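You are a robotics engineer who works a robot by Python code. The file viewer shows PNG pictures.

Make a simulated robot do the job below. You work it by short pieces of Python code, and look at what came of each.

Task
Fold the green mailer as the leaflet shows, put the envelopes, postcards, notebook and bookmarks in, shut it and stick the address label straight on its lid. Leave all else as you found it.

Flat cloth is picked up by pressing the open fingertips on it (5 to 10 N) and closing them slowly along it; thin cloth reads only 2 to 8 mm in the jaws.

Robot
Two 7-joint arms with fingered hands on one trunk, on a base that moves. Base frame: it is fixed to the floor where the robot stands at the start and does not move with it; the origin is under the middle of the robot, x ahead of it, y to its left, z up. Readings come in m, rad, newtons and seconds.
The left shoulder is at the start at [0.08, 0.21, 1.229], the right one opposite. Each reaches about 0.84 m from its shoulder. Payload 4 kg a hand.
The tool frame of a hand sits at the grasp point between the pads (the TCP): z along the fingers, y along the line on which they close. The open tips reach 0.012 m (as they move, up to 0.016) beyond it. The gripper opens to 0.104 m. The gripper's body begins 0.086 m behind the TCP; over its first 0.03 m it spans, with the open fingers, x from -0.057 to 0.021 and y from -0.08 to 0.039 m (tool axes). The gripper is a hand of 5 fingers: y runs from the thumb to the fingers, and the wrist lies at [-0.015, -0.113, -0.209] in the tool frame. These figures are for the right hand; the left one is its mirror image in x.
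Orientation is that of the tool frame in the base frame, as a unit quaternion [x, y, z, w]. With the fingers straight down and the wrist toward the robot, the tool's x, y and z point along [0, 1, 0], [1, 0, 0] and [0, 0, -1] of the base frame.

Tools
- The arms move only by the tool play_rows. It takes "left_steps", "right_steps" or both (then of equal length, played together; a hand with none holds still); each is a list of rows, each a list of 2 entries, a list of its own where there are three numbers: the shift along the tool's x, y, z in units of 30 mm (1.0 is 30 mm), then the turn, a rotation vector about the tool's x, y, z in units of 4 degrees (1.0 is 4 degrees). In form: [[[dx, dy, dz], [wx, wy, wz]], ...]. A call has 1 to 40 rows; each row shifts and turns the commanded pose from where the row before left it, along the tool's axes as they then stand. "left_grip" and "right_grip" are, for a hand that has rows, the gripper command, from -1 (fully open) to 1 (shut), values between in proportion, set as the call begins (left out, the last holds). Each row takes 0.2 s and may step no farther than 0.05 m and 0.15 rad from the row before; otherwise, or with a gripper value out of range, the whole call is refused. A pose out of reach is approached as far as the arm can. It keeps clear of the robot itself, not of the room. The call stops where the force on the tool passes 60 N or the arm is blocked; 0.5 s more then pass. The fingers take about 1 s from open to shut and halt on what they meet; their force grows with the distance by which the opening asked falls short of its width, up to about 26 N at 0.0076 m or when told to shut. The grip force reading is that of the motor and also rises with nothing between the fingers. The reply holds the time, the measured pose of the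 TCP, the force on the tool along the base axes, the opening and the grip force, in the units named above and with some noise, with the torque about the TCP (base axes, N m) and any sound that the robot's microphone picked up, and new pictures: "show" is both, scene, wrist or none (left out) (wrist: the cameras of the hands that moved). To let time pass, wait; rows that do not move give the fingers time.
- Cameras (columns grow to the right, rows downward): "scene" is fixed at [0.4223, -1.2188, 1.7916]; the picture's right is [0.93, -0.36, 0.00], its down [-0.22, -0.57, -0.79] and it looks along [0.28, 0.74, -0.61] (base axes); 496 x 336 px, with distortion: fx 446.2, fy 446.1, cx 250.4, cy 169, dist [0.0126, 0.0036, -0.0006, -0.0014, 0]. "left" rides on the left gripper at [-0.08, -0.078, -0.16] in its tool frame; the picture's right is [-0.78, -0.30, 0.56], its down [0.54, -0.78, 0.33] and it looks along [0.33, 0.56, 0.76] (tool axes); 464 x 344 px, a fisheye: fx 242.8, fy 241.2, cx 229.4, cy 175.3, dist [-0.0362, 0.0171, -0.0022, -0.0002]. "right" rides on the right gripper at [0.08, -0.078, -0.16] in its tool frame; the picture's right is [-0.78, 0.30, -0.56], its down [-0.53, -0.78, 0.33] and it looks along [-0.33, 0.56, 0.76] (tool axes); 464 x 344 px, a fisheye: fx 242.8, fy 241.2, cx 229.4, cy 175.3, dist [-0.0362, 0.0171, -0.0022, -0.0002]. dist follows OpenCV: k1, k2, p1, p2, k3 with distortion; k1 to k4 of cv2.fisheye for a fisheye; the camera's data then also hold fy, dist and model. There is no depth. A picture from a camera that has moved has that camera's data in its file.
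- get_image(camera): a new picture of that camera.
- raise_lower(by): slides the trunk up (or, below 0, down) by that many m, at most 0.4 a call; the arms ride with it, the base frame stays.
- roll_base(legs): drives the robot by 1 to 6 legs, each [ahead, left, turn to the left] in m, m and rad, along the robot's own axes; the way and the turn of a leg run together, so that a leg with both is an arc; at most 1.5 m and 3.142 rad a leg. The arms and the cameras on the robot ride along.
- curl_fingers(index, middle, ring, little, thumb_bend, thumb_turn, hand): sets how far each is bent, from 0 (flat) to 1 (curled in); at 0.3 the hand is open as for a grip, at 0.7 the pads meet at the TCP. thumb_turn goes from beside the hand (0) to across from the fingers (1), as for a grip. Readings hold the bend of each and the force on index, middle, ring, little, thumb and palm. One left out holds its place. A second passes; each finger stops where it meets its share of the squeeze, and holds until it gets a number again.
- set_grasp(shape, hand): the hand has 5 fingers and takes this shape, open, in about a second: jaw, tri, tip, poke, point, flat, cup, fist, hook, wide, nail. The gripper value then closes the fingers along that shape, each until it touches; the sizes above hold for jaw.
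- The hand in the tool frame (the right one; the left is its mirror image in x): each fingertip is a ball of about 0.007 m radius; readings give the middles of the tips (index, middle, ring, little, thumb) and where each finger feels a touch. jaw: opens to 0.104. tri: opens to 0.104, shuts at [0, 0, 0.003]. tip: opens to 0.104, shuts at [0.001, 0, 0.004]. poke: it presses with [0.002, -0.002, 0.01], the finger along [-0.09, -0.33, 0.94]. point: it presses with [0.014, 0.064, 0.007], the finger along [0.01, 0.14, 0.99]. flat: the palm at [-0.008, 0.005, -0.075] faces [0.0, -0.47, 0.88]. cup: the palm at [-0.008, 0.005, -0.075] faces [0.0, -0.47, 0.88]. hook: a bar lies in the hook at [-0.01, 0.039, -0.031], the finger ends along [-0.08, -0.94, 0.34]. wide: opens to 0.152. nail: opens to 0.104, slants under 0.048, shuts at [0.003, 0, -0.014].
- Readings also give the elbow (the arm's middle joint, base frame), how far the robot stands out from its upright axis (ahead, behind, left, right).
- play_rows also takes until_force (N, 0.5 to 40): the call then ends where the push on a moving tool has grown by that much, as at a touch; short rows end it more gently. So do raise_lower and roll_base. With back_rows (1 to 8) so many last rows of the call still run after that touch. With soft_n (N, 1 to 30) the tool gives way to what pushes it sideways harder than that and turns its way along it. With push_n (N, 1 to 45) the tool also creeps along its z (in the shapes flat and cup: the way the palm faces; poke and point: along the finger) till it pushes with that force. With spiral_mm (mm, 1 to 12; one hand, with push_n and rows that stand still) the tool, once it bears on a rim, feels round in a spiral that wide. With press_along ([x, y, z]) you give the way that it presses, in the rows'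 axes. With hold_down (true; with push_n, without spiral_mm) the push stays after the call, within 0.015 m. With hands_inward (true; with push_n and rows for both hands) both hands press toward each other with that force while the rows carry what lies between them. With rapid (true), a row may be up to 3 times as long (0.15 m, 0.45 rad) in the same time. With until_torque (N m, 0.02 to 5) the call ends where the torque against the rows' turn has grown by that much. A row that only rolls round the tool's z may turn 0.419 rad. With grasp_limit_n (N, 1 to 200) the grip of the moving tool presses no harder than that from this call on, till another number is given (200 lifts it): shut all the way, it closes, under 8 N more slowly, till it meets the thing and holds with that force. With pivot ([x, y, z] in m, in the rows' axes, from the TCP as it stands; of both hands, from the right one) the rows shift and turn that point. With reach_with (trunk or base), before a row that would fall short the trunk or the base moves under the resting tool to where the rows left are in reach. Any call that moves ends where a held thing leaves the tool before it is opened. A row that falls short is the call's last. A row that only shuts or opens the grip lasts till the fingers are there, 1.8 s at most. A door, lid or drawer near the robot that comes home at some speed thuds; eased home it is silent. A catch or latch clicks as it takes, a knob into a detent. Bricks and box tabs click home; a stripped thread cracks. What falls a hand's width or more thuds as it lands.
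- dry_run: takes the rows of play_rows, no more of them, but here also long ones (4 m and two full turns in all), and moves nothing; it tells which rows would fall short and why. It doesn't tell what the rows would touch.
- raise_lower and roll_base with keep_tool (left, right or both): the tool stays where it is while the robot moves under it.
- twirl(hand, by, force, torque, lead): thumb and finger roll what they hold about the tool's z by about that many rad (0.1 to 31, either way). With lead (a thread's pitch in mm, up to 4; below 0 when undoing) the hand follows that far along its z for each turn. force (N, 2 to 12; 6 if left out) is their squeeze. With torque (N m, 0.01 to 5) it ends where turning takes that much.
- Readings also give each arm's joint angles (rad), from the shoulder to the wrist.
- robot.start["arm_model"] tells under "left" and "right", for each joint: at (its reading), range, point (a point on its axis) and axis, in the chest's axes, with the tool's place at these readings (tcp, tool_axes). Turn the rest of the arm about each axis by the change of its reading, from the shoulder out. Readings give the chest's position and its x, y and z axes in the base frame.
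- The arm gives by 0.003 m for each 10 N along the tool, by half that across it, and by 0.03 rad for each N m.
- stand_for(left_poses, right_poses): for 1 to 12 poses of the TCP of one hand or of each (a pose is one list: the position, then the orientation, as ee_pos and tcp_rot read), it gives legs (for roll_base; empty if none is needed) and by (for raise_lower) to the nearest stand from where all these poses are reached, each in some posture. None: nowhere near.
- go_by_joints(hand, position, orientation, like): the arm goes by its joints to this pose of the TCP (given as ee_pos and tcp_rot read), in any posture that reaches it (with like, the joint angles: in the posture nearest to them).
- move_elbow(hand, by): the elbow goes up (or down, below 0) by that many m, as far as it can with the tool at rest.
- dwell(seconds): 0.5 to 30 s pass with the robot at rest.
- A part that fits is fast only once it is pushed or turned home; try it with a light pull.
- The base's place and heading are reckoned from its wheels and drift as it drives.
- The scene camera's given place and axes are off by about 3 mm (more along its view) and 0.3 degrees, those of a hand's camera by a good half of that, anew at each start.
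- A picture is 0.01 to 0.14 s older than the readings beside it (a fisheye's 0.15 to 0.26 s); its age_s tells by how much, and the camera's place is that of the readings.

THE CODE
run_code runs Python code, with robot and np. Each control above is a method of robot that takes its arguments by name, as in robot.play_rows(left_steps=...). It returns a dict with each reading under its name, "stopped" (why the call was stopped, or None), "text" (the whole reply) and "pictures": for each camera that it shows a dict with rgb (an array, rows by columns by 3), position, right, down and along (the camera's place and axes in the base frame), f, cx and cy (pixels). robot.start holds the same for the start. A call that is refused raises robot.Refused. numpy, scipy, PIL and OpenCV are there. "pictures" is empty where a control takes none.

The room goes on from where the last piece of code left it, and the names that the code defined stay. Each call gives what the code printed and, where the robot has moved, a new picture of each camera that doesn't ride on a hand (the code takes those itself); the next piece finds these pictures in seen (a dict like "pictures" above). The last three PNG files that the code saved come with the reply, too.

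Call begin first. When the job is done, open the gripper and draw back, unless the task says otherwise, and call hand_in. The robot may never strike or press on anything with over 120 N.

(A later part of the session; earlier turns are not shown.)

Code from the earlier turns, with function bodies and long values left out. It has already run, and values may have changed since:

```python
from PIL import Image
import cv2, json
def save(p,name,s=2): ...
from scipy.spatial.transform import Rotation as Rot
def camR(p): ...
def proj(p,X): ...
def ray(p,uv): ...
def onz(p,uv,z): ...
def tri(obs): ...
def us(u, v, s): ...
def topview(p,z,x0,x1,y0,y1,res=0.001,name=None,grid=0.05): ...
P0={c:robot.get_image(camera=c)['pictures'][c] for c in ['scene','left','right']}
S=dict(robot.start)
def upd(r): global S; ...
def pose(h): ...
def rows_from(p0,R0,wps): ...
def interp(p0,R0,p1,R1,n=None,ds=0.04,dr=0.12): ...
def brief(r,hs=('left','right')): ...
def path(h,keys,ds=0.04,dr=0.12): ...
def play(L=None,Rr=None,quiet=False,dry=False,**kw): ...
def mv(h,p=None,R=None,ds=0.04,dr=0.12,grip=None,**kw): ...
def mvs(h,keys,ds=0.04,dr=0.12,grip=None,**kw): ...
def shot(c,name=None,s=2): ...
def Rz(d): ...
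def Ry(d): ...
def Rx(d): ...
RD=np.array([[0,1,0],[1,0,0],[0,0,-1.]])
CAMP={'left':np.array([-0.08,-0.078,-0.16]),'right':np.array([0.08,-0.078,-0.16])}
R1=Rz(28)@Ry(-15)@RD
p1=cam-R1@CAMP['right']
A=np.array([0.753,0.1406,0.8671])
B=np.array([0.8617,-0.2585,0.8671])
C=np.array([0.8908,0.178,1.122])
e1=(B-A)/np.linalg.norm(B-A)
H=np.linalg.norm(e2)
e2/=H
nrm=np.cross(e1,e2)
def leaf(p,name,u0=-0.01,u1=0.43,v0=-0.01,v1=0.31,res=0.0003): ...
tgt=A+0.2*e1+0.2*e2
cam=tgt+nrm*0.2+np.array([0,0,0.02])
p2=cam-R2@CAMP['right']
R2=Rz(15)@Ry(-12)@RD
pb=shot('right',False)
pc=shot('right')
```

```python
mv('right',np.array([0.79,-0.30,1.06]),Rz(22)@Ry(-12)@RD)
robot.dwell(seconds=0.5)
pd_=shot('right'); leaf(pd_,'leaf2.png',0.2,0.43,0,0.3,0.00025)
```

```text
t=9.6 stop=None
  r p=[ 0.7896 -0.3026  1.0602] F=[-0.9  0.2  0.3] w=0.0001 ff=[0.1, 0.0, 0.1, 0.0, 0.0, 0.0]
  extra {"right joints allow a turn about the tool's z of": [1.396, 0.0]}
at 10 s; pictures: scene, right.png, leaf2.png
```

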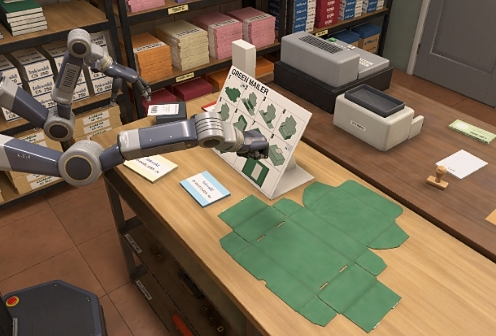

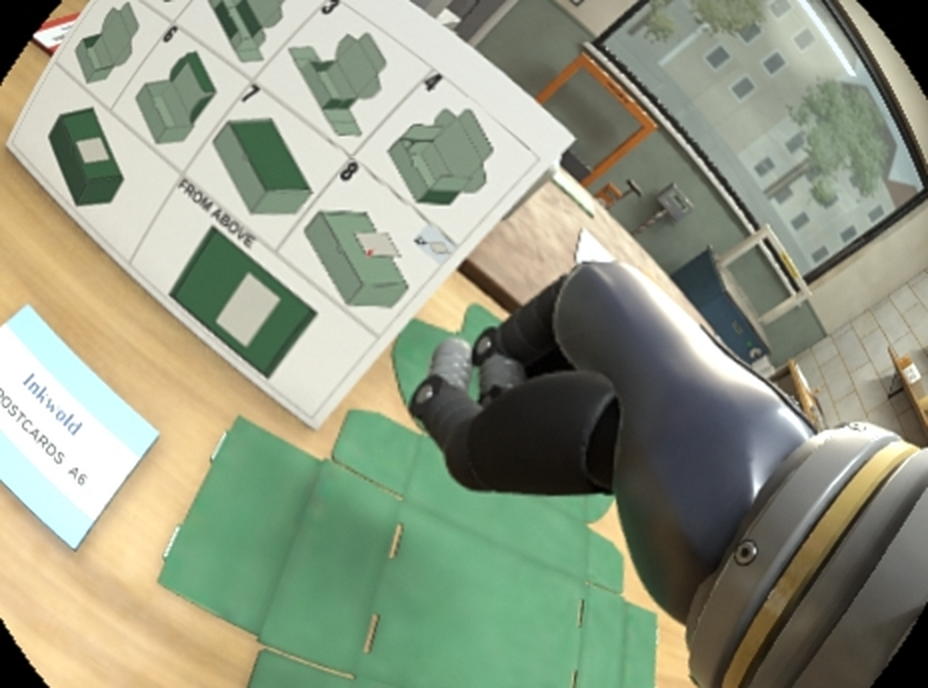

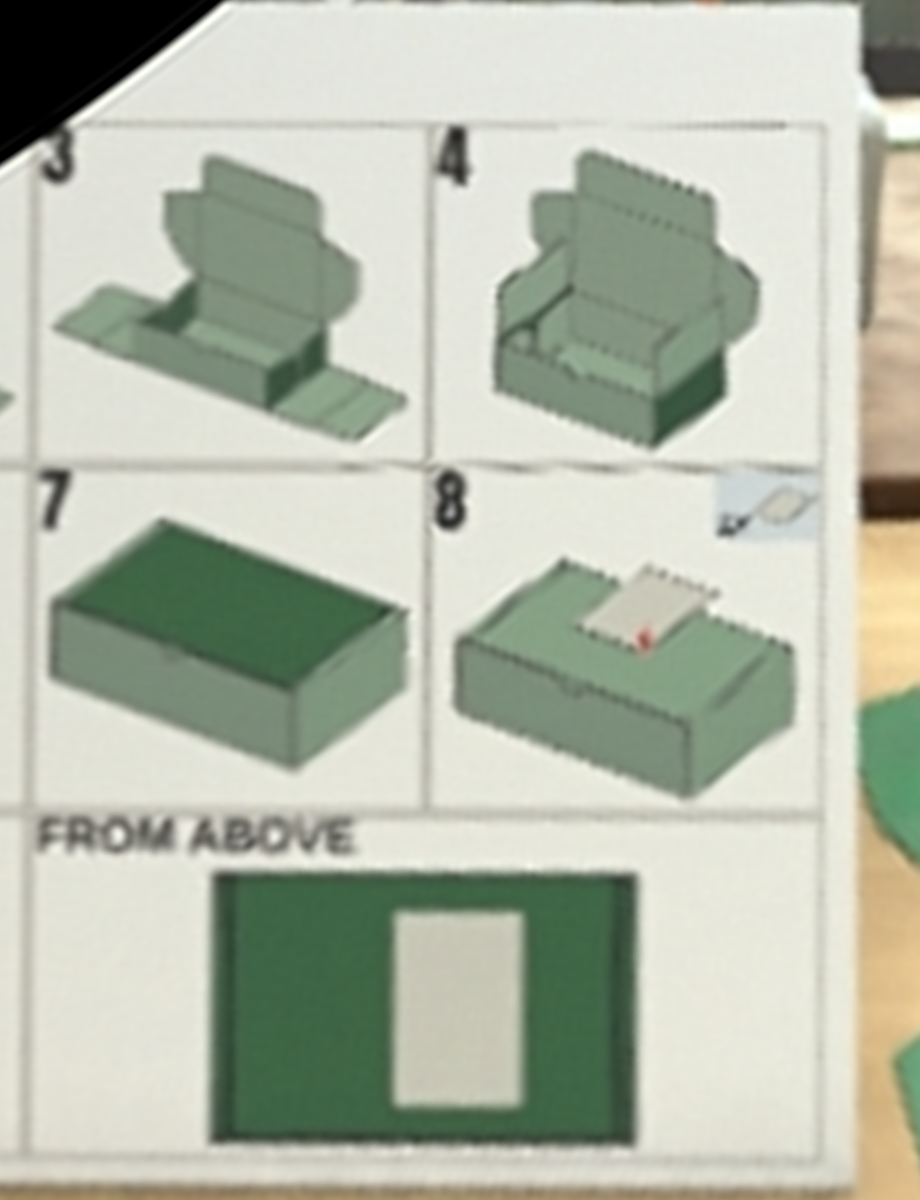

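```python
mv('right',np.array([0.55,-0.25,1.08]),RD)
# table edge from the scene picture
for uv in [(293,440),(450,617),(600,780),(790,1000)]:
    print(onz(P0['scene'],us(*uv,3),0.858))
r=upd(robot.roll_base(legs=[[0.0,0.0,np.radians(16)],[0.06,-0.70,0.0]]))
brief(r); print(r['robot x, y, heading'],r['stands out'])
```

```text
t=12.7 stop=None
  r p=[ 0.5493 -0.2494  1.0784] F=[ 0.7  0.1 -0.1] w=0.0001 ff=[0.0, 0.0, 0.1, 0.1, 0.0, 0.0]
  extra {"right joints allow a turn about the tool's z of": [0.524, -2.094]}
[0.3848 0.2338 0.858 ]
[ 0.5006 -0.1524  0.858 ]
[ 0.5845 -0.418   0.858 ]
[ 0.6607 -0.683   0.858 ]
t=17.5 stop=None
  l p=[ 0.7222 -0.3848  1.0795] F=[-1.3  1.   1. ] w=0.1036 ff=[0.0, 0.1, 0.1, 0.1, 0.1, 0.0]
  r p=[ 0.8441 -0.7545  1.0797] F=[-0.1 -0.1 -1.3] w=0.0001 ff=[0.0, 0.0, 0.0, 0.0, 0.1, 0.0]
[0.2473, -0.6576, 0.267] [0.605, 0.27, 0.278, 0.421]
at 17 s; pictures: scene
```

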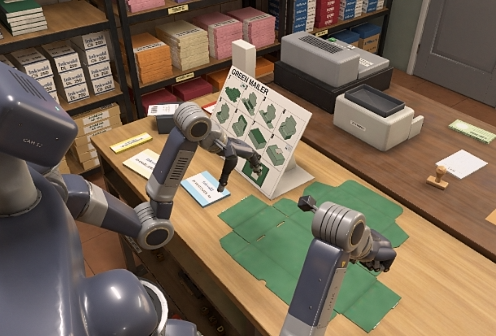

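```python
WR=Rz(16.75); WO=np.array([0.625,-0.56,0.858])
def toW(p): return (np.asarray(p)-WO)@WR
def toB(p): return np.asarray(p)@WR.T+WO
def camW(p):
    q=dict(p); q['position']=toW(p['position'])
    for k in ('right','down','along'): q[k]=WR.T@p[k]
    return q
def pose(h): return toW(np.array(S[h+'_ee_pos'],float)), WR.T@Rot.from_quat(S[h+'_tcp_rot']).as_matrix()
def force(h): return WR.T@np.array(S[h+'_ft_force'])
def tips(h):
    p,R=pose(h); return p+np.array(S[h+'_fingertips'])@R.T
def shot(c,name=None,s=2):
    p=camW(robot.get_image(camera=c)['pictures'][c])
    if name is not False: save(p,name or c+'.png',s)
    return p
def brief(r,hs=('left','right')):
    s='t=%.1f stop=%s'%(r['t'],r['stopped'])
    for h in hs:
        s+='\n  %s p=%s F=%s w=%.4f ff=%s'%(h[0],pose(h)[0],np.round(force(h),1),r[h+'_width'],r[h+'_finger forces'])
    known=set(robot.start.keys())
    ex={k:v for k,v in r.items() if k not in known and 'joints allow' not in k}
    if ex: s+='\n  extra '+str(ex)
    print(s)
print(pose('left'),pose('right'),toW(S['chest position']))
pl=shot('left'); pr=shot('right')
topview(camW(P0['scene']),0,-0.05,0.65,-0.5,0.6,0.001,'top.png')
```

```text
(array([0.1436, 0.1398, 0.2215]), array([[ 0.0257,  0.9997, -0.0012],
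       [ 0.9997, -0.0257,  0.0016],
       [ 0.0016, -0.0012, -1.    ]])) (array([ 0.1537, -0.2494,  0.2217]), array([[ 0.0185,  0.9998,  0.0025],
       [ 0.9998, -0.0186,  0.0068],
       [ 0.0068,  0.0024, -1.    ]])) [-0.3853  0.0126  0.3709]
at 17 s; pictures: left.png, right.png, top.png
```

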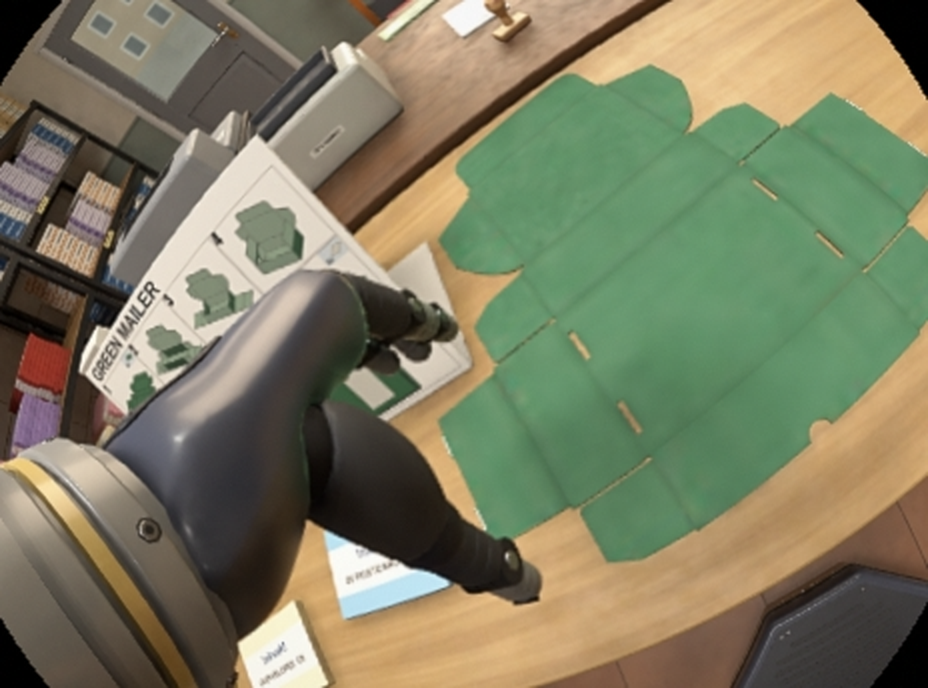

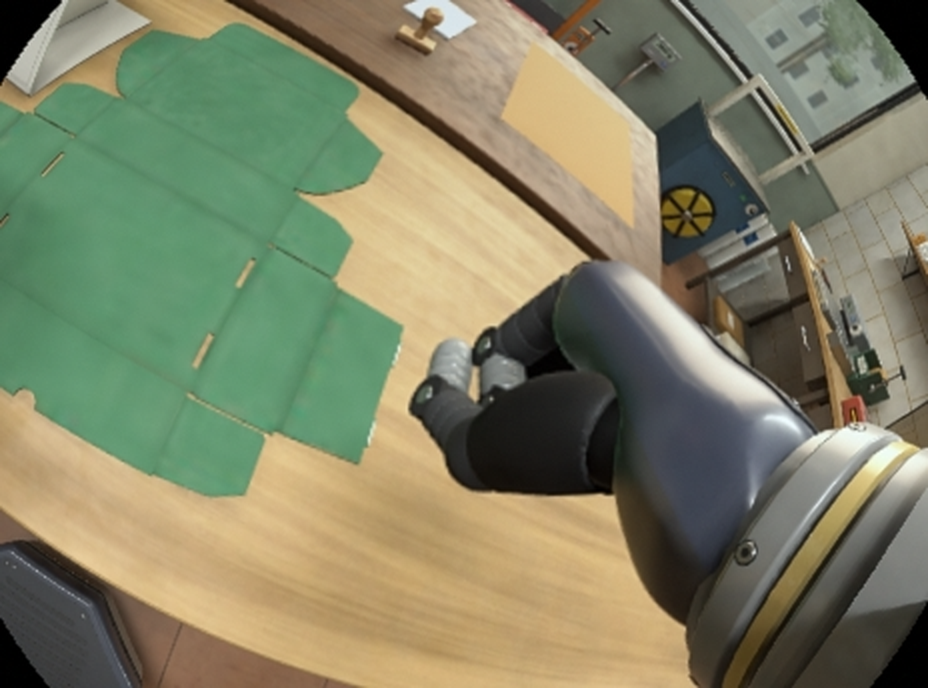

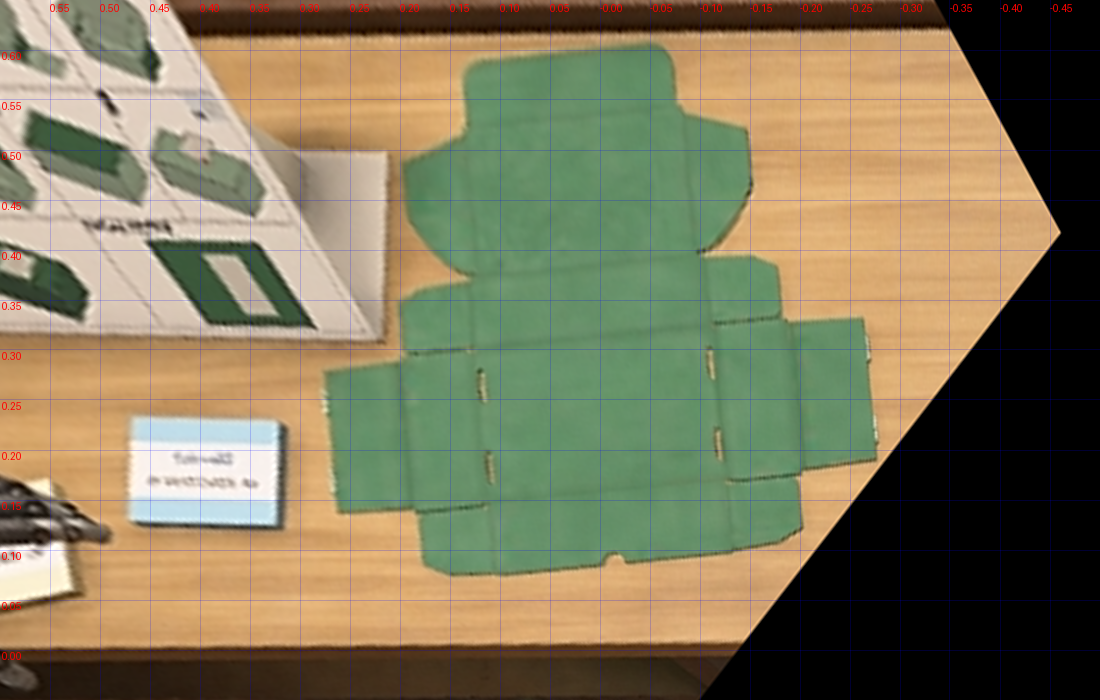

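```python
topview(pl,0,-0.02,0.65,-0.35,0.35,0.0005,'topl.png')
topview(pr,0,-0.02,0.65,-0.35,0.35,0.0005,'topr.png')
for l,r in [((650,66),(381,154)),((833,93),(403,326)),((779,128),(335,277)),((522,268),(122,96)),((691,131),(298,191)),((865,271),(189,396)),((554,320),(75,135)),((754,180),(254,258)),((843,257),(195,367)),((441,242),(152,30))]:
    print(tri([(pl,us(*l,2)),(pr,us(*r,2))]))
```

```text
(array([ 0.5227, -0.1541,  0.0076]), [array([-0.6, -0.7]), array([-0.6,  0.8])])
(array([ 0.3286, -0.2672,  0.0142]), [array([-1.2, -1.6]), array([-1.1,  1.8])])
(array([ 0.3414, -0.1893,  0.0021]), [array([-1.2, -1.6]), array([-1.1,  1.7])])
(array([0.3807, 0.1209, 0.009 ]), [array([-0.9, -1. ]), array([-0.7,  1.1])])
(array([ 0.3938, -0.1102,  0.0149]), [array([-1.3, -1.6]), array([-1.2,  1.7])])
(array([ 0.1715, -0.1344,  0.0056]), [array([-1. , -1.3]), array([-0.8,  1.6])])
(array([0.3099, 0.1204, 0.0066]), [array([-1.1, -1.5]), array([-1. ,  1.5])])
(array([ 0.3053, -0.1166,  0.0094]), [array([-1.3, -1.8]), array([-1.2,  2. ])])
(array([ 0.1935, -0.1267,  0.0066]), [array([-1.2, -1.6]), array([-1. ,  1.8])])
(array([0.4921, 0.188 , 0.0076]), [array([-1.1, -1.3]), array([-0.9,  1.4])])
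at 17 s; pictures: topl.png, topr.png
```

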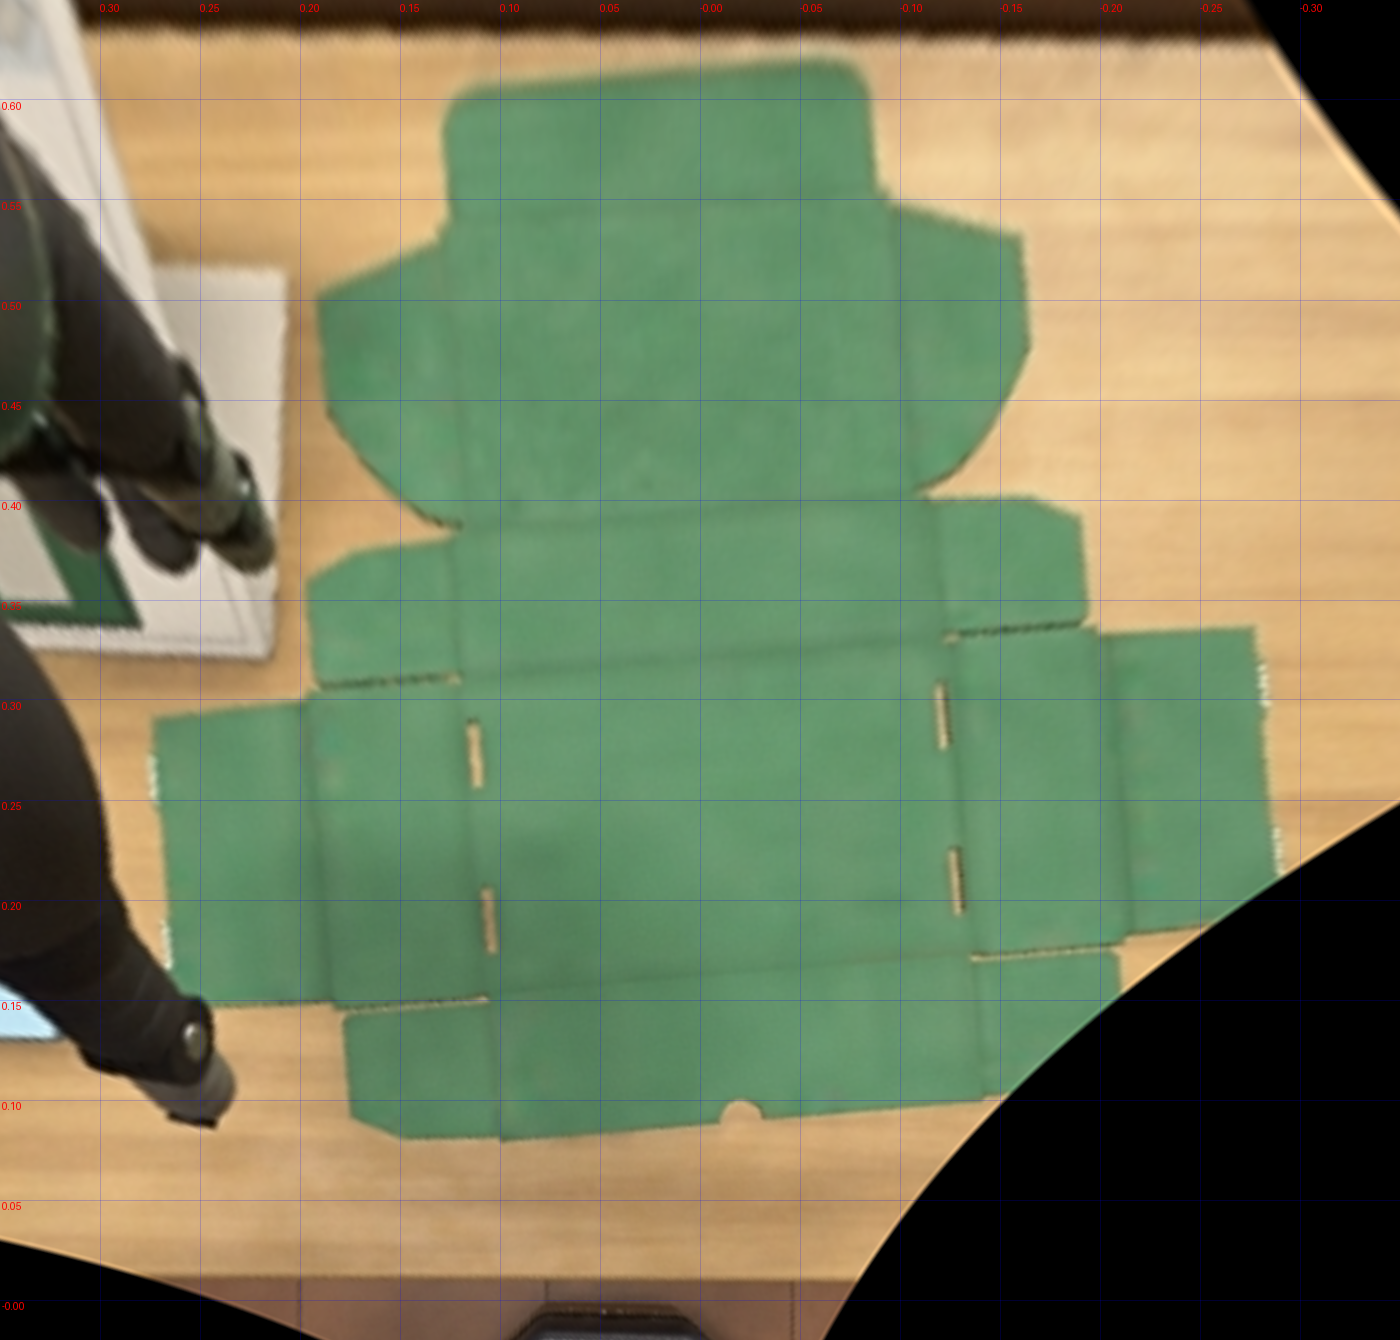

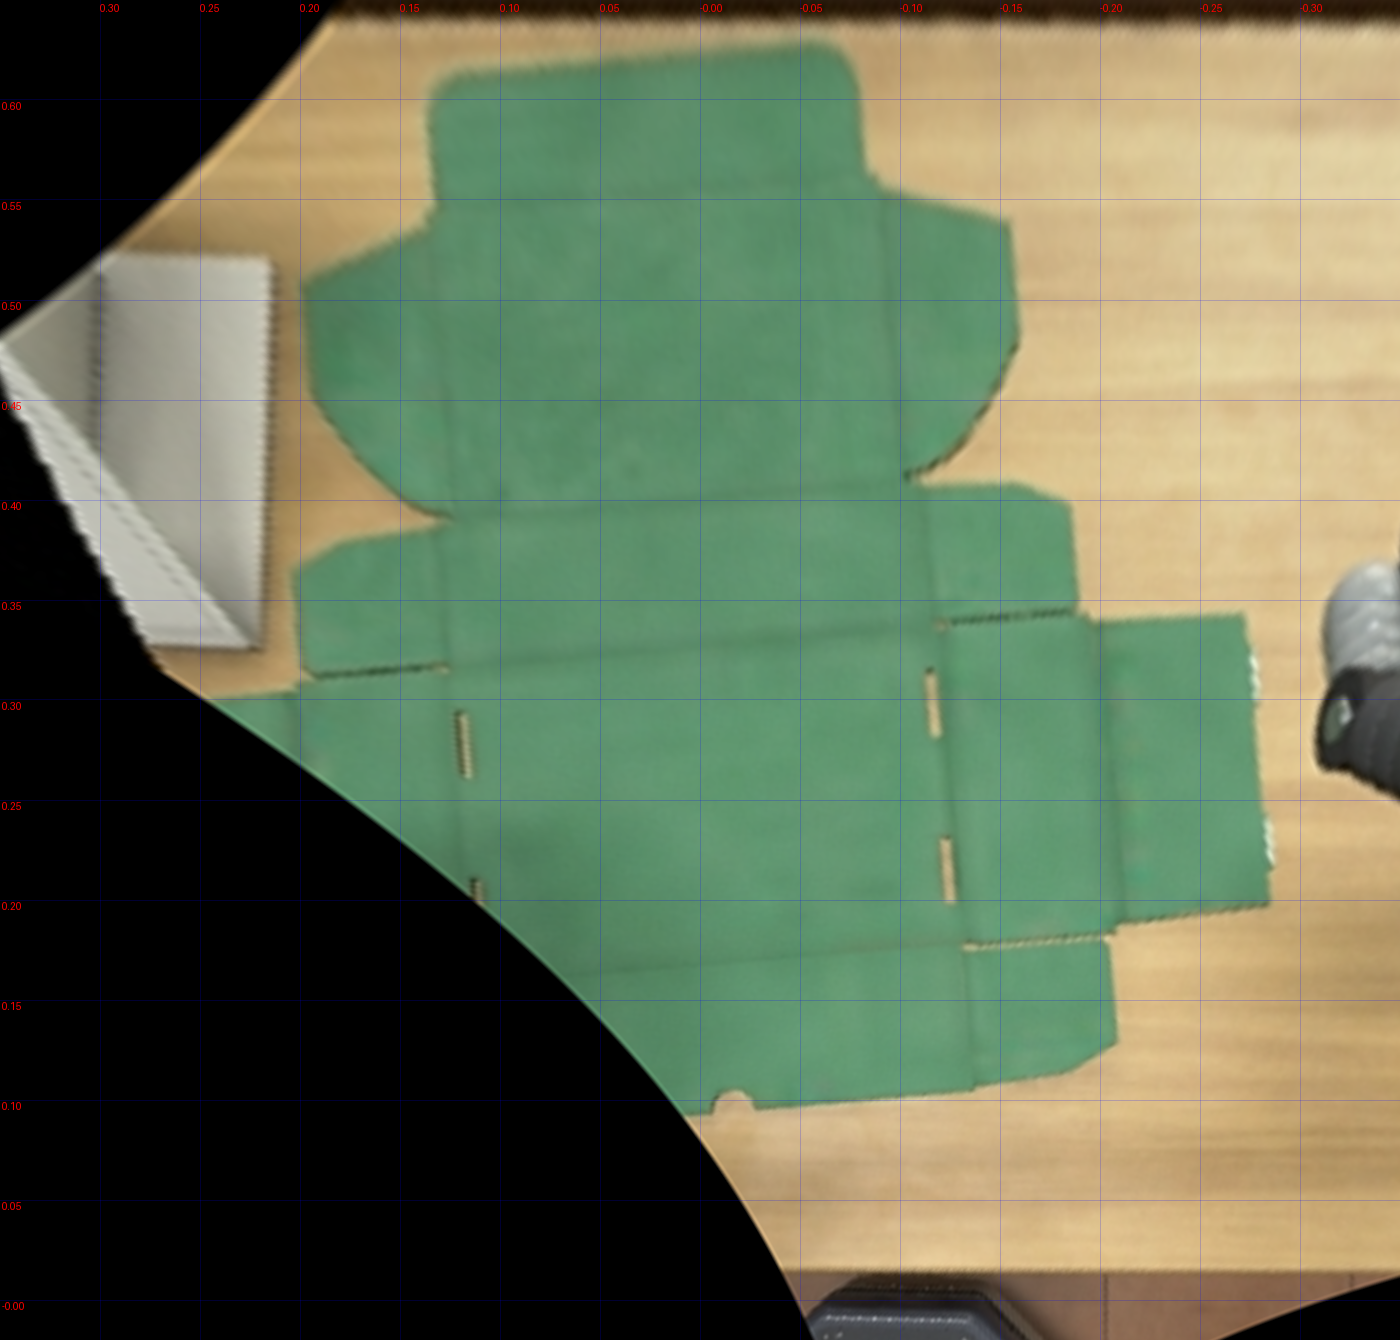

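```python
AM=robot.start['arm_model']
def rodr(a,t):
    K=np.array([[0,-a[2],a[1]],[a[2],0,-a[0]],[-a[1],a[0],0]]); return np.eye(3)+np.sin(t)*K+(1-np.cos(t))*K@K
AMx={h:dict(at=np.array(AM[h]['at']),pt=np.array(AM[h]['point']),ax=np.array([np.array(a)/np.linalg.norm(a) for a in AM[h]['axis']]),rg=np.array(AM[h]['range']),tcp=np.array(AM[h]['tcp']),R=Rot.from_matrix(np.array(AM[h]['tool_axes']).T).as_matrix()) for h in ('left','right')}
def chest(): return toW(S['chest position']), WR.T@np.array(S['chest axes']).T
def fk(h,q,ch=None,full=False):
    m=AMx[h]; cp,cR=ch or chest()
    R=cR.copy(); t=cp.copy(); pts=[];axs=[]
    for i in range(7):
        pts.append(R@m['pt'][i]+t); axs.append(R@m['ax'][i])
        Ri=rodr(m['ax'][i],q[i]-m['at'][i]); ti=m['pt'][i]-Ri@m['pt'][i]
        t=R@ti+t; R=R@Ri
    p=R@m['tcp']+t; Rt=R@m['R']
    if full: return p,Rt,np.array(pts),np.array(axs)
    return p,Rt
for h in ('left','right'):
    p,R=fk(h,S[h+'_joint angles']); print(p-pose(h)[0],Rot.from_matrix(R.T@pose(h)[1]).as_rotvec())
    _,R,pts,axs=fk(h,S[h+'_joint angles'],full=True); print((pts-p)@R, axs[6]@R)
def ik(h,p,R,q0=None,ch=None,it=100,margin=0.02):
    m=AMx[h]; q=np.array(q0 if q0 is not None else S[h+'_joint angles'],float); ch=ch or chest()
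    lo=m['rg'][:,0]+margin; hi=m['rg'][:,1]-margin; q=np.clip(q,lo,hi)
    for k in range(it):
        pp,RR,pts,axs=fk(h,q,ch,True)
        e=np.r_[p-pp,0.3*Rot.from_matrix(R@RR.T).as_rotvec()]
        if np.linalg.norm(e)<2e-4: break
        J=np.vstack([np.cross(axs,pp-pts).T,0.3*axs.T])
        act=np.ones(7,bool)
        for _ in range(3):
            Ja=J*act; dq=Ja.T@np.linalg.solve(Ja@Ja.T+1e-4*np.eye(6),e)
            bad=((q<=lo+1e-6)&(dq<0))|((q>=hi-1e-6)&(dq>0))
            if not bad.any(): break
            act&=~bad
        n=np.abs(dq).max()
        if n>0.3: dq*=0.3/n
        q=np.clip(q+dq,lo,hi)
    return q,np.linalg.norm(e)
FT={}
for b in [0,0.1,0.2,0.3,0.4,0.5,0.6,0.7,0.85,1.0]:
    r=upd(robot.curl_fingers(index=b,middle=b,ring=b,little=b,thumb_bend=0.0,thumb_turn=0.0,hand='right'))
    FT[b]=np.array(r['right_fingertips']); print(b,r['right_bend'],r['right_fingertips'])
```

```text
[-0.0033  0.0007  0.0005] [0.0007 0.0007 0.0021]
[[ 0.0707 -0.4457 -0.219 ]
 [ 0.0707 -0.4456 -0.149 ]
 [ 0.0639 -0.3783 -0.0897]
 [ 0.0507 -0.2342  0.0638]
 [ 0.0408 -0.2075 -0.03  ]
 [ 0.0149 -0.1135 -0.2092]
 [ 0.015  -0.0713 -0.1533]] [-0.     -0.6017 -0.7987]
[-0.0018  0.0014  0.0008] [0.0029 0.0026 0.0014]
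[[ 0.0425 -0.4656 -0.2205]
 [ 0.0423 -0.4659 -0.1505]
 [ 0.0008 -0.4039 -0.1002]
 [-0.1    -0.2731  0.031 ]
 [-0.067  -0.2326 -0.052 ]
 [-0.015  -0.1135 -0.2092]
 [-0.0151 -0.0714 -0.1533]] [0.     0.6018 0.7986]
0 [0.85, 0.82, 0.83, 0.85, 0.1, 0.59] [[0.0056, 0.0006, -0.0327], [-0.0099, 0.0018, -0.0276], [-0.0263, -0.0044, -0.0331], [-0.0391, -0.0049, -0.043], [0.0601, -0.0721, -0.0197]]
0.1 [0.63, 0.5, 0.56, 0.66, 0.01, 0.22] [[0.0073, 0.0274, -0.0103], [-0.0099, 0.0364, -0.0028], [-0.0272, 0.03, -0.0091], [-0.046, 0.0198, -0.0235], [0.0969, -0.0607, -0.0613]]
0.2 [0.43, 0.25, 0.31, 0.46, 0.06, 0.0] [[0.0059, 0.0443, -0.0011], [-0.0102, 0.0677, 0.0014], [-0.0278, 0.059, -0.0032], [-0.0435, 0.042, -0.0175], [0.108, -0.0446, -0.0888]]
0.3 [0.37, 0.3, 0.3, 0.33, 0.06, 0.0] [[0.0047, 0.0483, 0.005], [-0.0107, 0.0595, 0.0037], [-0.0271, 0.0604, -0.0001], [-0.0443, 0.054, -0.0182], [0.108, -0.0446, -0.0888]]
0.4 [0.4, 0.4, 0.4, 0.39, 0.06, 0.0] [[0.0058, 0.0458, 0.0047], [-0.0105, 0.0466, 0.0039], [-0.0272, 0.047, 0.0001], [-0.0437, 0.0477, -0.0152], [0.108, -0.0446, -0.0888]]
0.5 [0.5, 0.49, 0.5, 0.41, 0.06, 0.0] [[0.0062, 0.0326, 0.0042], [-0.0107, 0.0341, 0.005], [-0.027, 0.0342, -0.0003], [-0.0464, 0.0461, -0.0137], [0.108, -0.0446, -0.0888]]
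0.6 [0.59, 0.6, 0.6, 0.55, 0.06, 0.0] [[0.0057, 0.0207, 0.0039], [-0.0111, 0.0211, 0.0037], [-0.027, 0.0203, -0.0002], [-0.0462, 0.0281, -0.0117], [0.108, -0.0446, -0.0888]]
0.7 [0.69, 0.69, 0.7, 0.69, 0.05, 0.0] [[0.0063, 0.0067, 0.004], [-0.0108, 0.0069, 0.0048], [-0.0275, 0.0075, 0.0003], [-0.0407, 0.0102, -0.0116], [0.108, -0.0446, -0.0888]]
0.85 [0.75, 0.8, 0.81, 0.77, 0.05, 0.0] [[0.0057, -0.0049, -0.0043], [-0.0097, -0.012, -0.0159], [-0.024, -0.0145, -0.0201], [-0.0405, -0.0067, -0.0216], [0.108, -0.0446, -0.0888]]
1.0 [0.83, 0.92, 0.93, 0.89, 0.05, 0.0] [[0.0036, -0.0172, -0.0212], [-0.0103, -0.0186, -0.0425], [-0.023, -0.0215, -0.0494], [-0.0333, -0.0218, -0.0442], [0.108, -0.0446, -0.0888]]
at 29 s; pictures: scene
```

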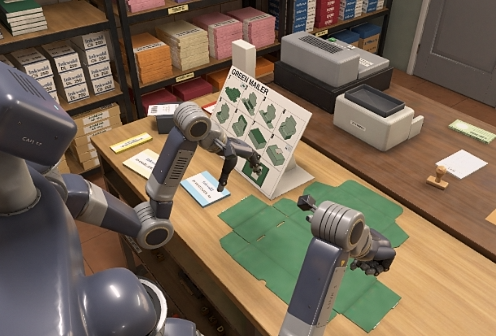

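```python
def curl(h,f=None,tb=None,tt=None,wait=True,**kw):
    a=dict(hand=h)
    if f is not None:
        if np.isscalar(f): f=[f]*4
        for n,v in zip(('index','middle','ring','little'),f):
            if v is not None: a[n]=float(v)
    if tb is not None: a['thumb_bend']=float(tb)
    if tt is not None: a['thumb_turn']=float(tt)
    r=upd(robot.curl_fingers(**a))
    if wait:
        for i in range(6):
            b0=np.array(r[h+'_bend']); r=upd(robot.dwell(seconds=0.5))
            if np.abs(np.array(r[h+'_bend'])-b0).max()<0.015: break
    return r
for b in [0,0.1,0.2,0.3]:
    r=curl('right',b,b,1.0); print(b,r['right_bend'],r['right_fingertips'])
for tb,tt in [(0.5,1),(0.7,1),(1,1),(0.3,0.75),(0.3,0.5),(0.3,0.25),(0.3,0),(0.7,0),(1,0),(0.7,0.5),(0,0.5),(0,0.75)]:
    r=curl('right',0,tb,tt); print(tb,tt,r['right_bend'],r['right_fingertips'][4])
```

```text
0 [0.0, 0.0, 0.0, 0.01, 0.05, 0.94] [[0.0124, 0.0955, -0.0241], [-0.0112, 0.1067, -0.0197], [-0.0326, 0.0969, -0.0233], [-0.0545, 0.0755, -0.0361], [0.0029, -0.0768, -0.0051]]
0.1 [0.09, 0.1, 0.1, 0.1, 0.13, 0.95] [[0.0094, 0.0862, -0.013], [-0.0108, 0.0921, -0.006], [-0.0308, 0.0865, -0.0139], [-0.0505, 0.0704, -0.0293], [0.0019, -0.0738, -0.0047]]
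0.2 [0.21, 0.2, 0.2, 0.21, 0.22, 0.97] [[0.0079, 0.0733, -0.0037], [-0.0113, 0.076, 0.001], [-0.0291, 0.0736, -0.0052], [-0.0475, 0.0639, -0.0251], [-0.0002, -0.0676, -0.002]]
0.3 [0.3, 0.3, 0.3, 0.3, 0.3, 0.98] [[0.0056, 0.0591, 0.0034], [-0.0107, 0.0584, 0.0046], [-0.0281, 0.0607, 0.0008], [-0.0444, 0.056, -0.0194], [-0.0002, -0.0599, 0.0008]]
0.5 1 [0.0, 0.0, 0.0, 0.0, 0.32, 1.0] [-0.0016, -0.048, 0.004]
0.7 1 [0.0, 0.0, 0.0, 0.0, 0.32, 1.0] [-0.0017, -0.017, 0.0052]
1 1 [0.0, 0.0, 0.0, 0.0, 1.0, 0.06] [0.0354, 0.0381, -0.0412]
0.3 0.75 [0.0, 0.0, 0.0, 0.01, 0.31, 0.74] [0.0379, -0.0606, -0.0042]
0.3 0.5 [0.0, 0.0, 0.0, 0.01, 0.31, 0.5] [0.0722, -0.0559, -0.021]
0.3 0.25 [0.0, 0.0, 0.0, 0.0, 0.34, 0.25] [0.0961, -0.0459, -0.0464]
0.3 0 [0.0, 0.0, 0.0, 0.0, 0.29, 0.01] [0.1086, -0.0287, -0.0794]
0.7 0 [0.0, 0.0, 0.0, 0.0, 0.34, 0.12] [0.0941, 0.0118, -0.0632]
1 0 [0.0, 0.0, 0.0, 0.0, 1.0, 0.0] [0.0404, 0.0437, -0.0536]
0.7 0.5 [0.0, 0.0, 0.0, 0.0, 0.76, 0.4] [0.0615, -0.0136, -0.0105]
0 0.5 [0.0, 0.0, 0.0, 0.01, 0.06, 0.51] [0.0708, -0.0728, -0.0324]
0 0.75 [0.0, 0.0, 0.0, 0.01, 0.06, 0.74] [0.0388, -0.0791, -0.0135]
at 72 s; pictures: scene
```

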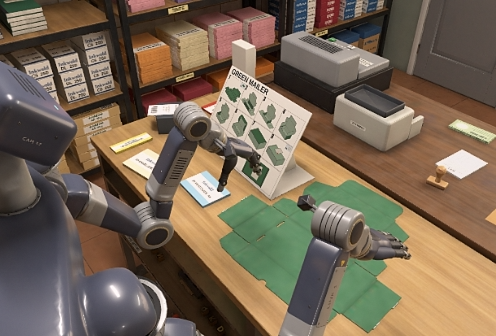

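```python
def shape(h,s,wait=1.0):
    r=upd(robot.set_grasp(shape=s,hand=h))
    if wait: r=upd(robot.dwell(seconds=wait))
    return r
r=shape('right','poke',2); print(r['right_bend'],r['right_fingertips'])
mv('right',[0.10,-0.30,0.05],RD)
pl=shot('left')
r=mv('right',[0.10,-0.30,-0.01],RD,ds=0.002,until_force=2)
r=upd(robot.dwell(seconds=0.5)); brief(r,['right']); print(tips('right'))
pr=shot('right')
```

```text
[0.71, 0.93, 0.95, 0.96, 1.0, 1.0] [[0.0028, 0.0002, 0.0028], [-0.0087, -0.0031, -0.0464], [-0.0254, -0.0069, -0.0552], [-0.0367, -0.0081, -0.0603], [0.0059, -0.0027, -0.0406]]
t=77.3 stop=None
  r p=[ 0.0999 -0.3023  0.0492] F=[ 1.7 -0.5 -0.1] w=0.0000 ff=[0.1, 0.0, 0.1, 0.1, 0.0, 0.0]
t=82.1 stop=stopped in row 21 (right hand): the force on the tool changed by as much as was asked; the commanded pose now lies on the row's line, as far along as the tool got
  r p=[ 0.1004 -0.2981  0.0123] F=[-0.3  0.7 -0.2] w=0.0000 ff=[0.2, 0.1, 0.0, 0.0, 0.0, 0.0]
  extra {'stopped in row 21 (right hand)': "the force on the tool changed by as much as was asked; the commanded pose now lies on the row's line, as far along as the tool got"}
t=82.6 stop=None
  r p=[ 0.1004 -0.2981  0.0123] F=[-0.2 -1.2 -0.4] w=0.0000 ff=[0.1, 0.0, 0.0, 0.0, 0.0, 0.0]
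  extra {'left_mean force': [0.1, 0.53, -0.02], 'right_mean force': [0.24, 0.1, -0.06]}
[[ 0.0995 -0.2961  0.0093]
 [ 0.0973 -0.3066  0.0587]
 [ 0.0934 -0.3233  0.0676]
 [ 0.0922 -0.3346  0.0727]
 [ 0.0977 -0.2921  0.0529]]
at 83 s; pictures: scene, left.png, right.png
```

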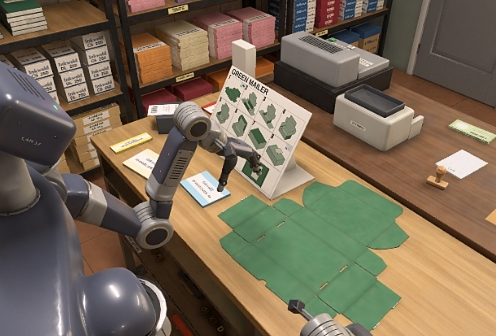

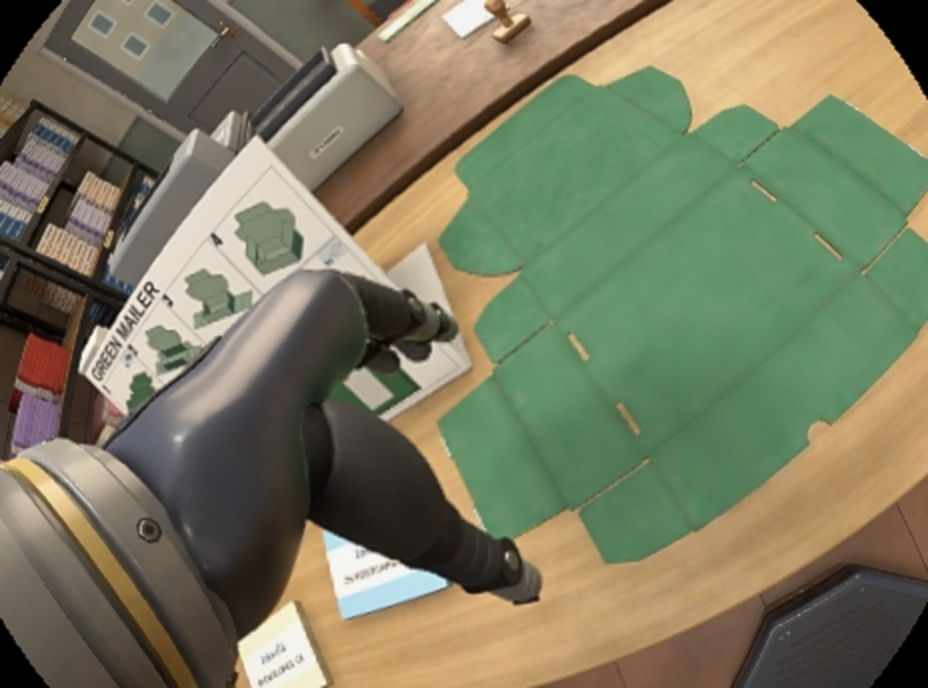

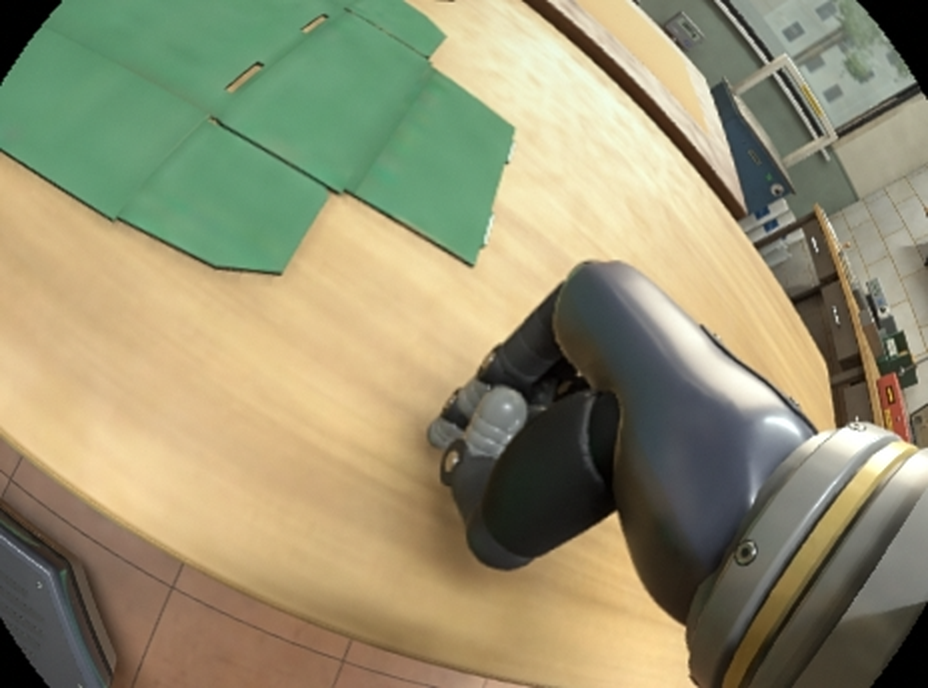

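```python
CMD={}
def sync(hs=('left','right'),n=3):
    acc={h:[] for h in hs}
    for i in range(n):
        upd(robot.dwell(seconds=0.5))
        for h in hs: acc[h].append(pose(h))
    for h in hs:
        CMD[h]=(np.mean([a[0] for a in acc[h]],0),Rot.from_matrix([a[1] for a in acc[h]]).mean().as_matrix())
sync()
def path(h,keys,ds=0.04,dr=0.12):
    p,R=CMD[h]; out=[]
    for k in keys:
        p1=np.asarray(k[0],float) if k[0] is not None else p; R1=k[1] if len(k)>1 and k[1] is not None else R
        out+=interp(p,R,p1,R1,ds=ds,dr=dr); p,R=p1,R1
    return out
def play(L=None,Rr=None,quiet=False,dry=False,**kw):
    W={h:list(w) for h,w in (('left',L),('right',Rr)) if w}
    n=max(len(w) for w in W.values())
    for h in W: W[h]+= [W[h][-1]]*(n-len(W[h]))
    for i in range(0,n,40):
        a=dict(kw)
        for h in W: a[h+'_steps']=rows_from(*CMD[h],W[h][i:i+40])
        if dry:
            r=robot.dry_run(**a); print(r['text']); return r
        r=upd(robot.play_rows(**a))
        short=any('out of reach' in k or 'fall short' in k for k in r)
        if r['stopped'] or short or 'push_n' in kw or 'soft_n' in kw:
            if short or r['stopped']: upd(robot.dwell(seconds=0.5))
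            for h in W: CMD[h]=pose(h)
            if r['stopped'] or short:
                quiet=False; break
        else:
            for h in W: CMD[h]=W[h][i:i+40][-1]
    if not quiet: brief(r,list(W))
    return r
def mf(h,t=0.5):
    r=upd(robot.dwell(seconds=t)); return WR.T@np.array(r[h+'_mean force'])
def rel(h,d,R=None,**kw): return mv(h,CMD[h][0]+np.array(d),R,**kw)
for i in range(5):
    rel('right',[0,0,-0.0007],quiet=True); f=mf('right'); print(CMD['right'][0][2],pose('right')[0][2],tips('right')[0],f,S['right_finger forces'])
rel('right',[0,0,0.02],quiet=True)
mv('right',[0.22,-0.05,0.03],RD,quiet=True)
mv('right',[0.22,-0.05,0.016],RD,quiet=True)
for i in range(7):
    rel('right',[0,0,-0.0007],quiet=True); f=mf('right'); print(CMD['right'][0][2],pose('right')[0][2],tips('right')[0],f,S['right_finger forces'])
pl=shot('left')
```

```text
0.011599999999999977 0.012700000000000043 [ 0.1005 -0.2962  0.009 ] [ 1.1043 -0.113   2.65  ] [3.4, 0.0, 0.0, 0.1, 0.0, 0.0]
0.010899999999999977 0.012700000000000043 [ 0.0989 -0.2967  0.0103] [-0.5893 -0.2926  5.28  ] [4.5, 0.0, 0.0, 0.0, 0.0, 0.0]
0.010199999999999978 0.012600000000000054 [ 0.0986 -0.2967  0.0102] [-0.0691 -0.1254  6.28  ] [5.9, 0.1, 0.1, 0.1, 0.0, 0.0]
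0.009499999999999979 0.012500000000000065 [ 0.0988 -0.2968  0.0101] [0.9601 0.3794 7.5   ] [7.3, 0.0, 0.1, 0.0, 0.1, 0.0]
0.00879999999999998 0.012700000000000043 [ 0.1017 -0.2969  0.0116] [2.2023 0.3084 8.33  ] [8.6, 0.1, 0.1, 0.0, 0.1, 0.0]
0.015300000000000001 0.016800000000000034 [ 0.2216 -0.0492  0.0137] [-0.3576 -0.425   0.39  ] [0.0, 0.1, 0.0, 0.1, 0.1, 0.1]
0.014600000000000002 0.014900000000000023 [ 0.22   -0.049   0.0115] [-0.185  -0.1636  1.02  ] [1.4, 0.0, 0.1, 0.1, 0.1, 0.1]
0.013900000000000003 0.015399999999999968 [ 0.2192 -0.0481  0.0124] [ 0.7029 -0.128   1.53  ] [0.5, 0.0, 0.0, 0.1, 0.0, 0.0]
0.013200000000000003 0.015500000000000068 [ 0.2202 -0.0494  0.0121] [-0.0343  0.1983  3.19  ] [3.1, 0.0, 0.0, 0.0, 0.0, 0.0]
0.012500000000000004 0.015299999999999979 [ 0.2205 -0.0495  0.0119] [-0.3556 -0.2794  3.44  ] [5.0, 0.1, 0.0, 0.0, 0.0, 0.1]
0.011800000000000005 0.015600000000000057 [ 0.2203 -0.0494  0.0122] [-1.5565 -0.0015  5.62  ] [5.6, 0.0, 0.0, 0.0, 0.0, 0.0]
0.011100000000000006 0.015700000000000044 [ 0.2205 -0.0495  0.0123] [-1.6313  0.9296  7.18  ] [7.0, 0.0, 0.0, 0.0, 0.1, 0.0]
at 101 s; pictures: scene, left.png
```

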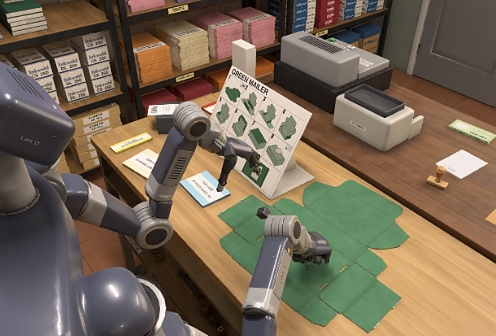

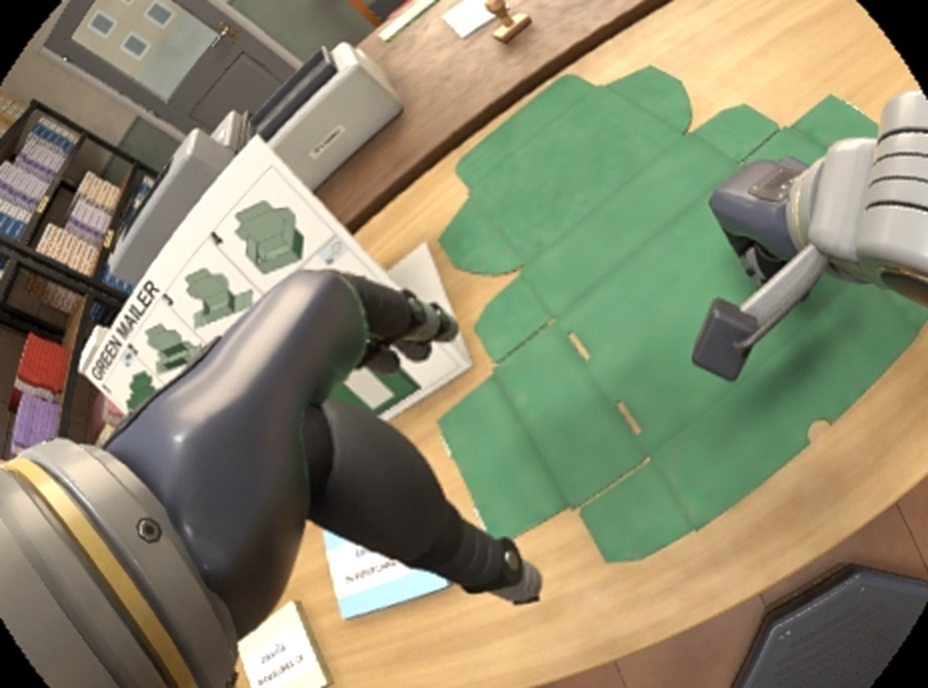

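```python
rel('right',[0,0,0.03],quiet=True)
WO=np.array([0.625,-0.56,0.8605]); sync()
shape('left','fist',0); shape('right','fist',1)
CAL=[]
def shot(c,name=None,s=2,cal=True):
    p=camW(robot.get_image(camera=c)['pictures'][c]); p['name']=c
    if cal and c in CORR: p=corr(p,CORR[c])
    if name is not False: save(p,name or c+'.png',s)
    return p
CORR={}
def corr(p,x):
    q=dict(p); R=camR(p); R2=Rot.from_rotvec(x[:3]).as_matrix()@R
    q['right'],q['down'],q['along']=R2; q['position']=p['position']+R.T@x[3:6]; return q
def both(pl_,Rl,pr_,Rr_,ds=0.04,dr=0.12,**kw):
    (p0,R0),(p1,R1)=CMD['left'],CMD['right']
    pl_=p0 if pl_ is None else np.asarray(pl_,float); pr_=p1 if pr_ is None else np.asarray(pr_,float)
    Rl=R0 if Rl is None else Rl; Rr_=R1 if Rr_ is None else Rr_
    n=max(len(interp(p0,R0,pl_,Rl,ds=ds,dr=dr)),len(interp(p1,R1,pr_,Rr_,ds=ds,dr=dr)))
    return play(interp(p0,R0,pl_,Rl,n),interp(p1,R1,pr_,Rr_,n),**kw)
for pl_,Rl,pr_,Rr_ in [([0.16,0.17,0.15],RD,[0.16,-0.22,0.15],RD),
                       ([0.22,0.10,0.10],Rz(-25)@RD,[0.22,-0.15,0.10],Rz(25)@RD),
                       ([0.20,0.12,0.12],Rz(-55)@RD,[0.22,-0.15,0.12],Rz(55)@RD),
                       ([0.14,0.14,0.10],Rz(-10)@Ry(-20)@RD,[0.14,-0.16,0.10],Rz(10)@Ry(-20)@RD),
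                       ([0.25,0.14,0.20],Rz(10)@Ry(10)@RD,[0.25,-0.18,0.20],Rz(-10)@Ry(10)@RD)]:
    both(pl_,Rl,pr_,Rr_); robot.dwell(seconds=1)
    CAL+= [shot('left',False),shot('right',False)]
im=np.vstack([np.hstack([CAL[i+j]['rgb'] for i in (0,2,4)]) for j in (0,1)]+[np.hstack([CAL[i]['rgb'] for i in (6,7,8)])]); Image.fromarray(im).save('m.png')
```

```text
t=109.5 stop=None
  l p=[0.1581 0.1701 0.1519] F=[ 0.2 -0.3 -1.4] w=0.0000 ff=[0.0, 0.0, 0.1, 0.1, 0.1, 0.0]
  r p=[ 0.1591 -0.2216  0.1503] F=[-1.1  0.4  0.8] w=0.0963 ff=[0.0, 0.1, 0.1, 0.0, 0.0, 0.0]
t=112.3 stop=None
  l p=[0.2174 0.1002 0.1   ] F=[ 0.7 -0.3  1. ] w=0.0000 ff=[0.0, 0.1, 0.0, 0.0, 0.1, 0.0]
  r p=[ 0.2212 -0.1523  0.1009] F=[-0.3 -0.  -0.8] w=0.0963 ff=[0.1, 0.0, 0.0, 0.0, 0.0, 0.0]
t=114.9 stop=None
  l p=[0.1982 0.1211 0.1213] F=[0.2 0.4 0.3] w=0.0000 ff=[0.1, 0.0, 0.0, 0.1, 0.0, 0.1]
  r p=[ 0.2221 -0.1497  0.121 ] F=[0.2 0.  0.7] w=0.0963 ff=[0.0, 0.0, 0.0, 0.1, 0.0, 0.0]
t=117.9 stop=None
  l p=[0.1374 0.1413 0.1005] F=[ 0.1 -1.5 -0.3] w=0.0000 ff=[0.0, 0.0, 0.0, 0.0, 0.0, 0.1]
  r p=[ 0.14   -0.1599  0.1005] F=[-0.4 -0.2  0.8] w=0.0963 ff=[0.0, 0.0, 0.0, 0.0, 0.0, 0.1]
t=121.1 stop=None
  l p=[0.249  0.1405 0.1997] F=[-0.4 -0.1  0. ] w=0.0000 ff=[0.1, 0.1, 0.0, 0.0, 0.0, 0.0]
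  r p=[ 0.2501 -0.1815  0.2009] F=[ 0.3 -0.6  0. ] w=0.0963 ff=[0.0, 0.1, 0.0, 0.0, 0.1, 0.0]
at 122 s; pictures: scene, m.png
```

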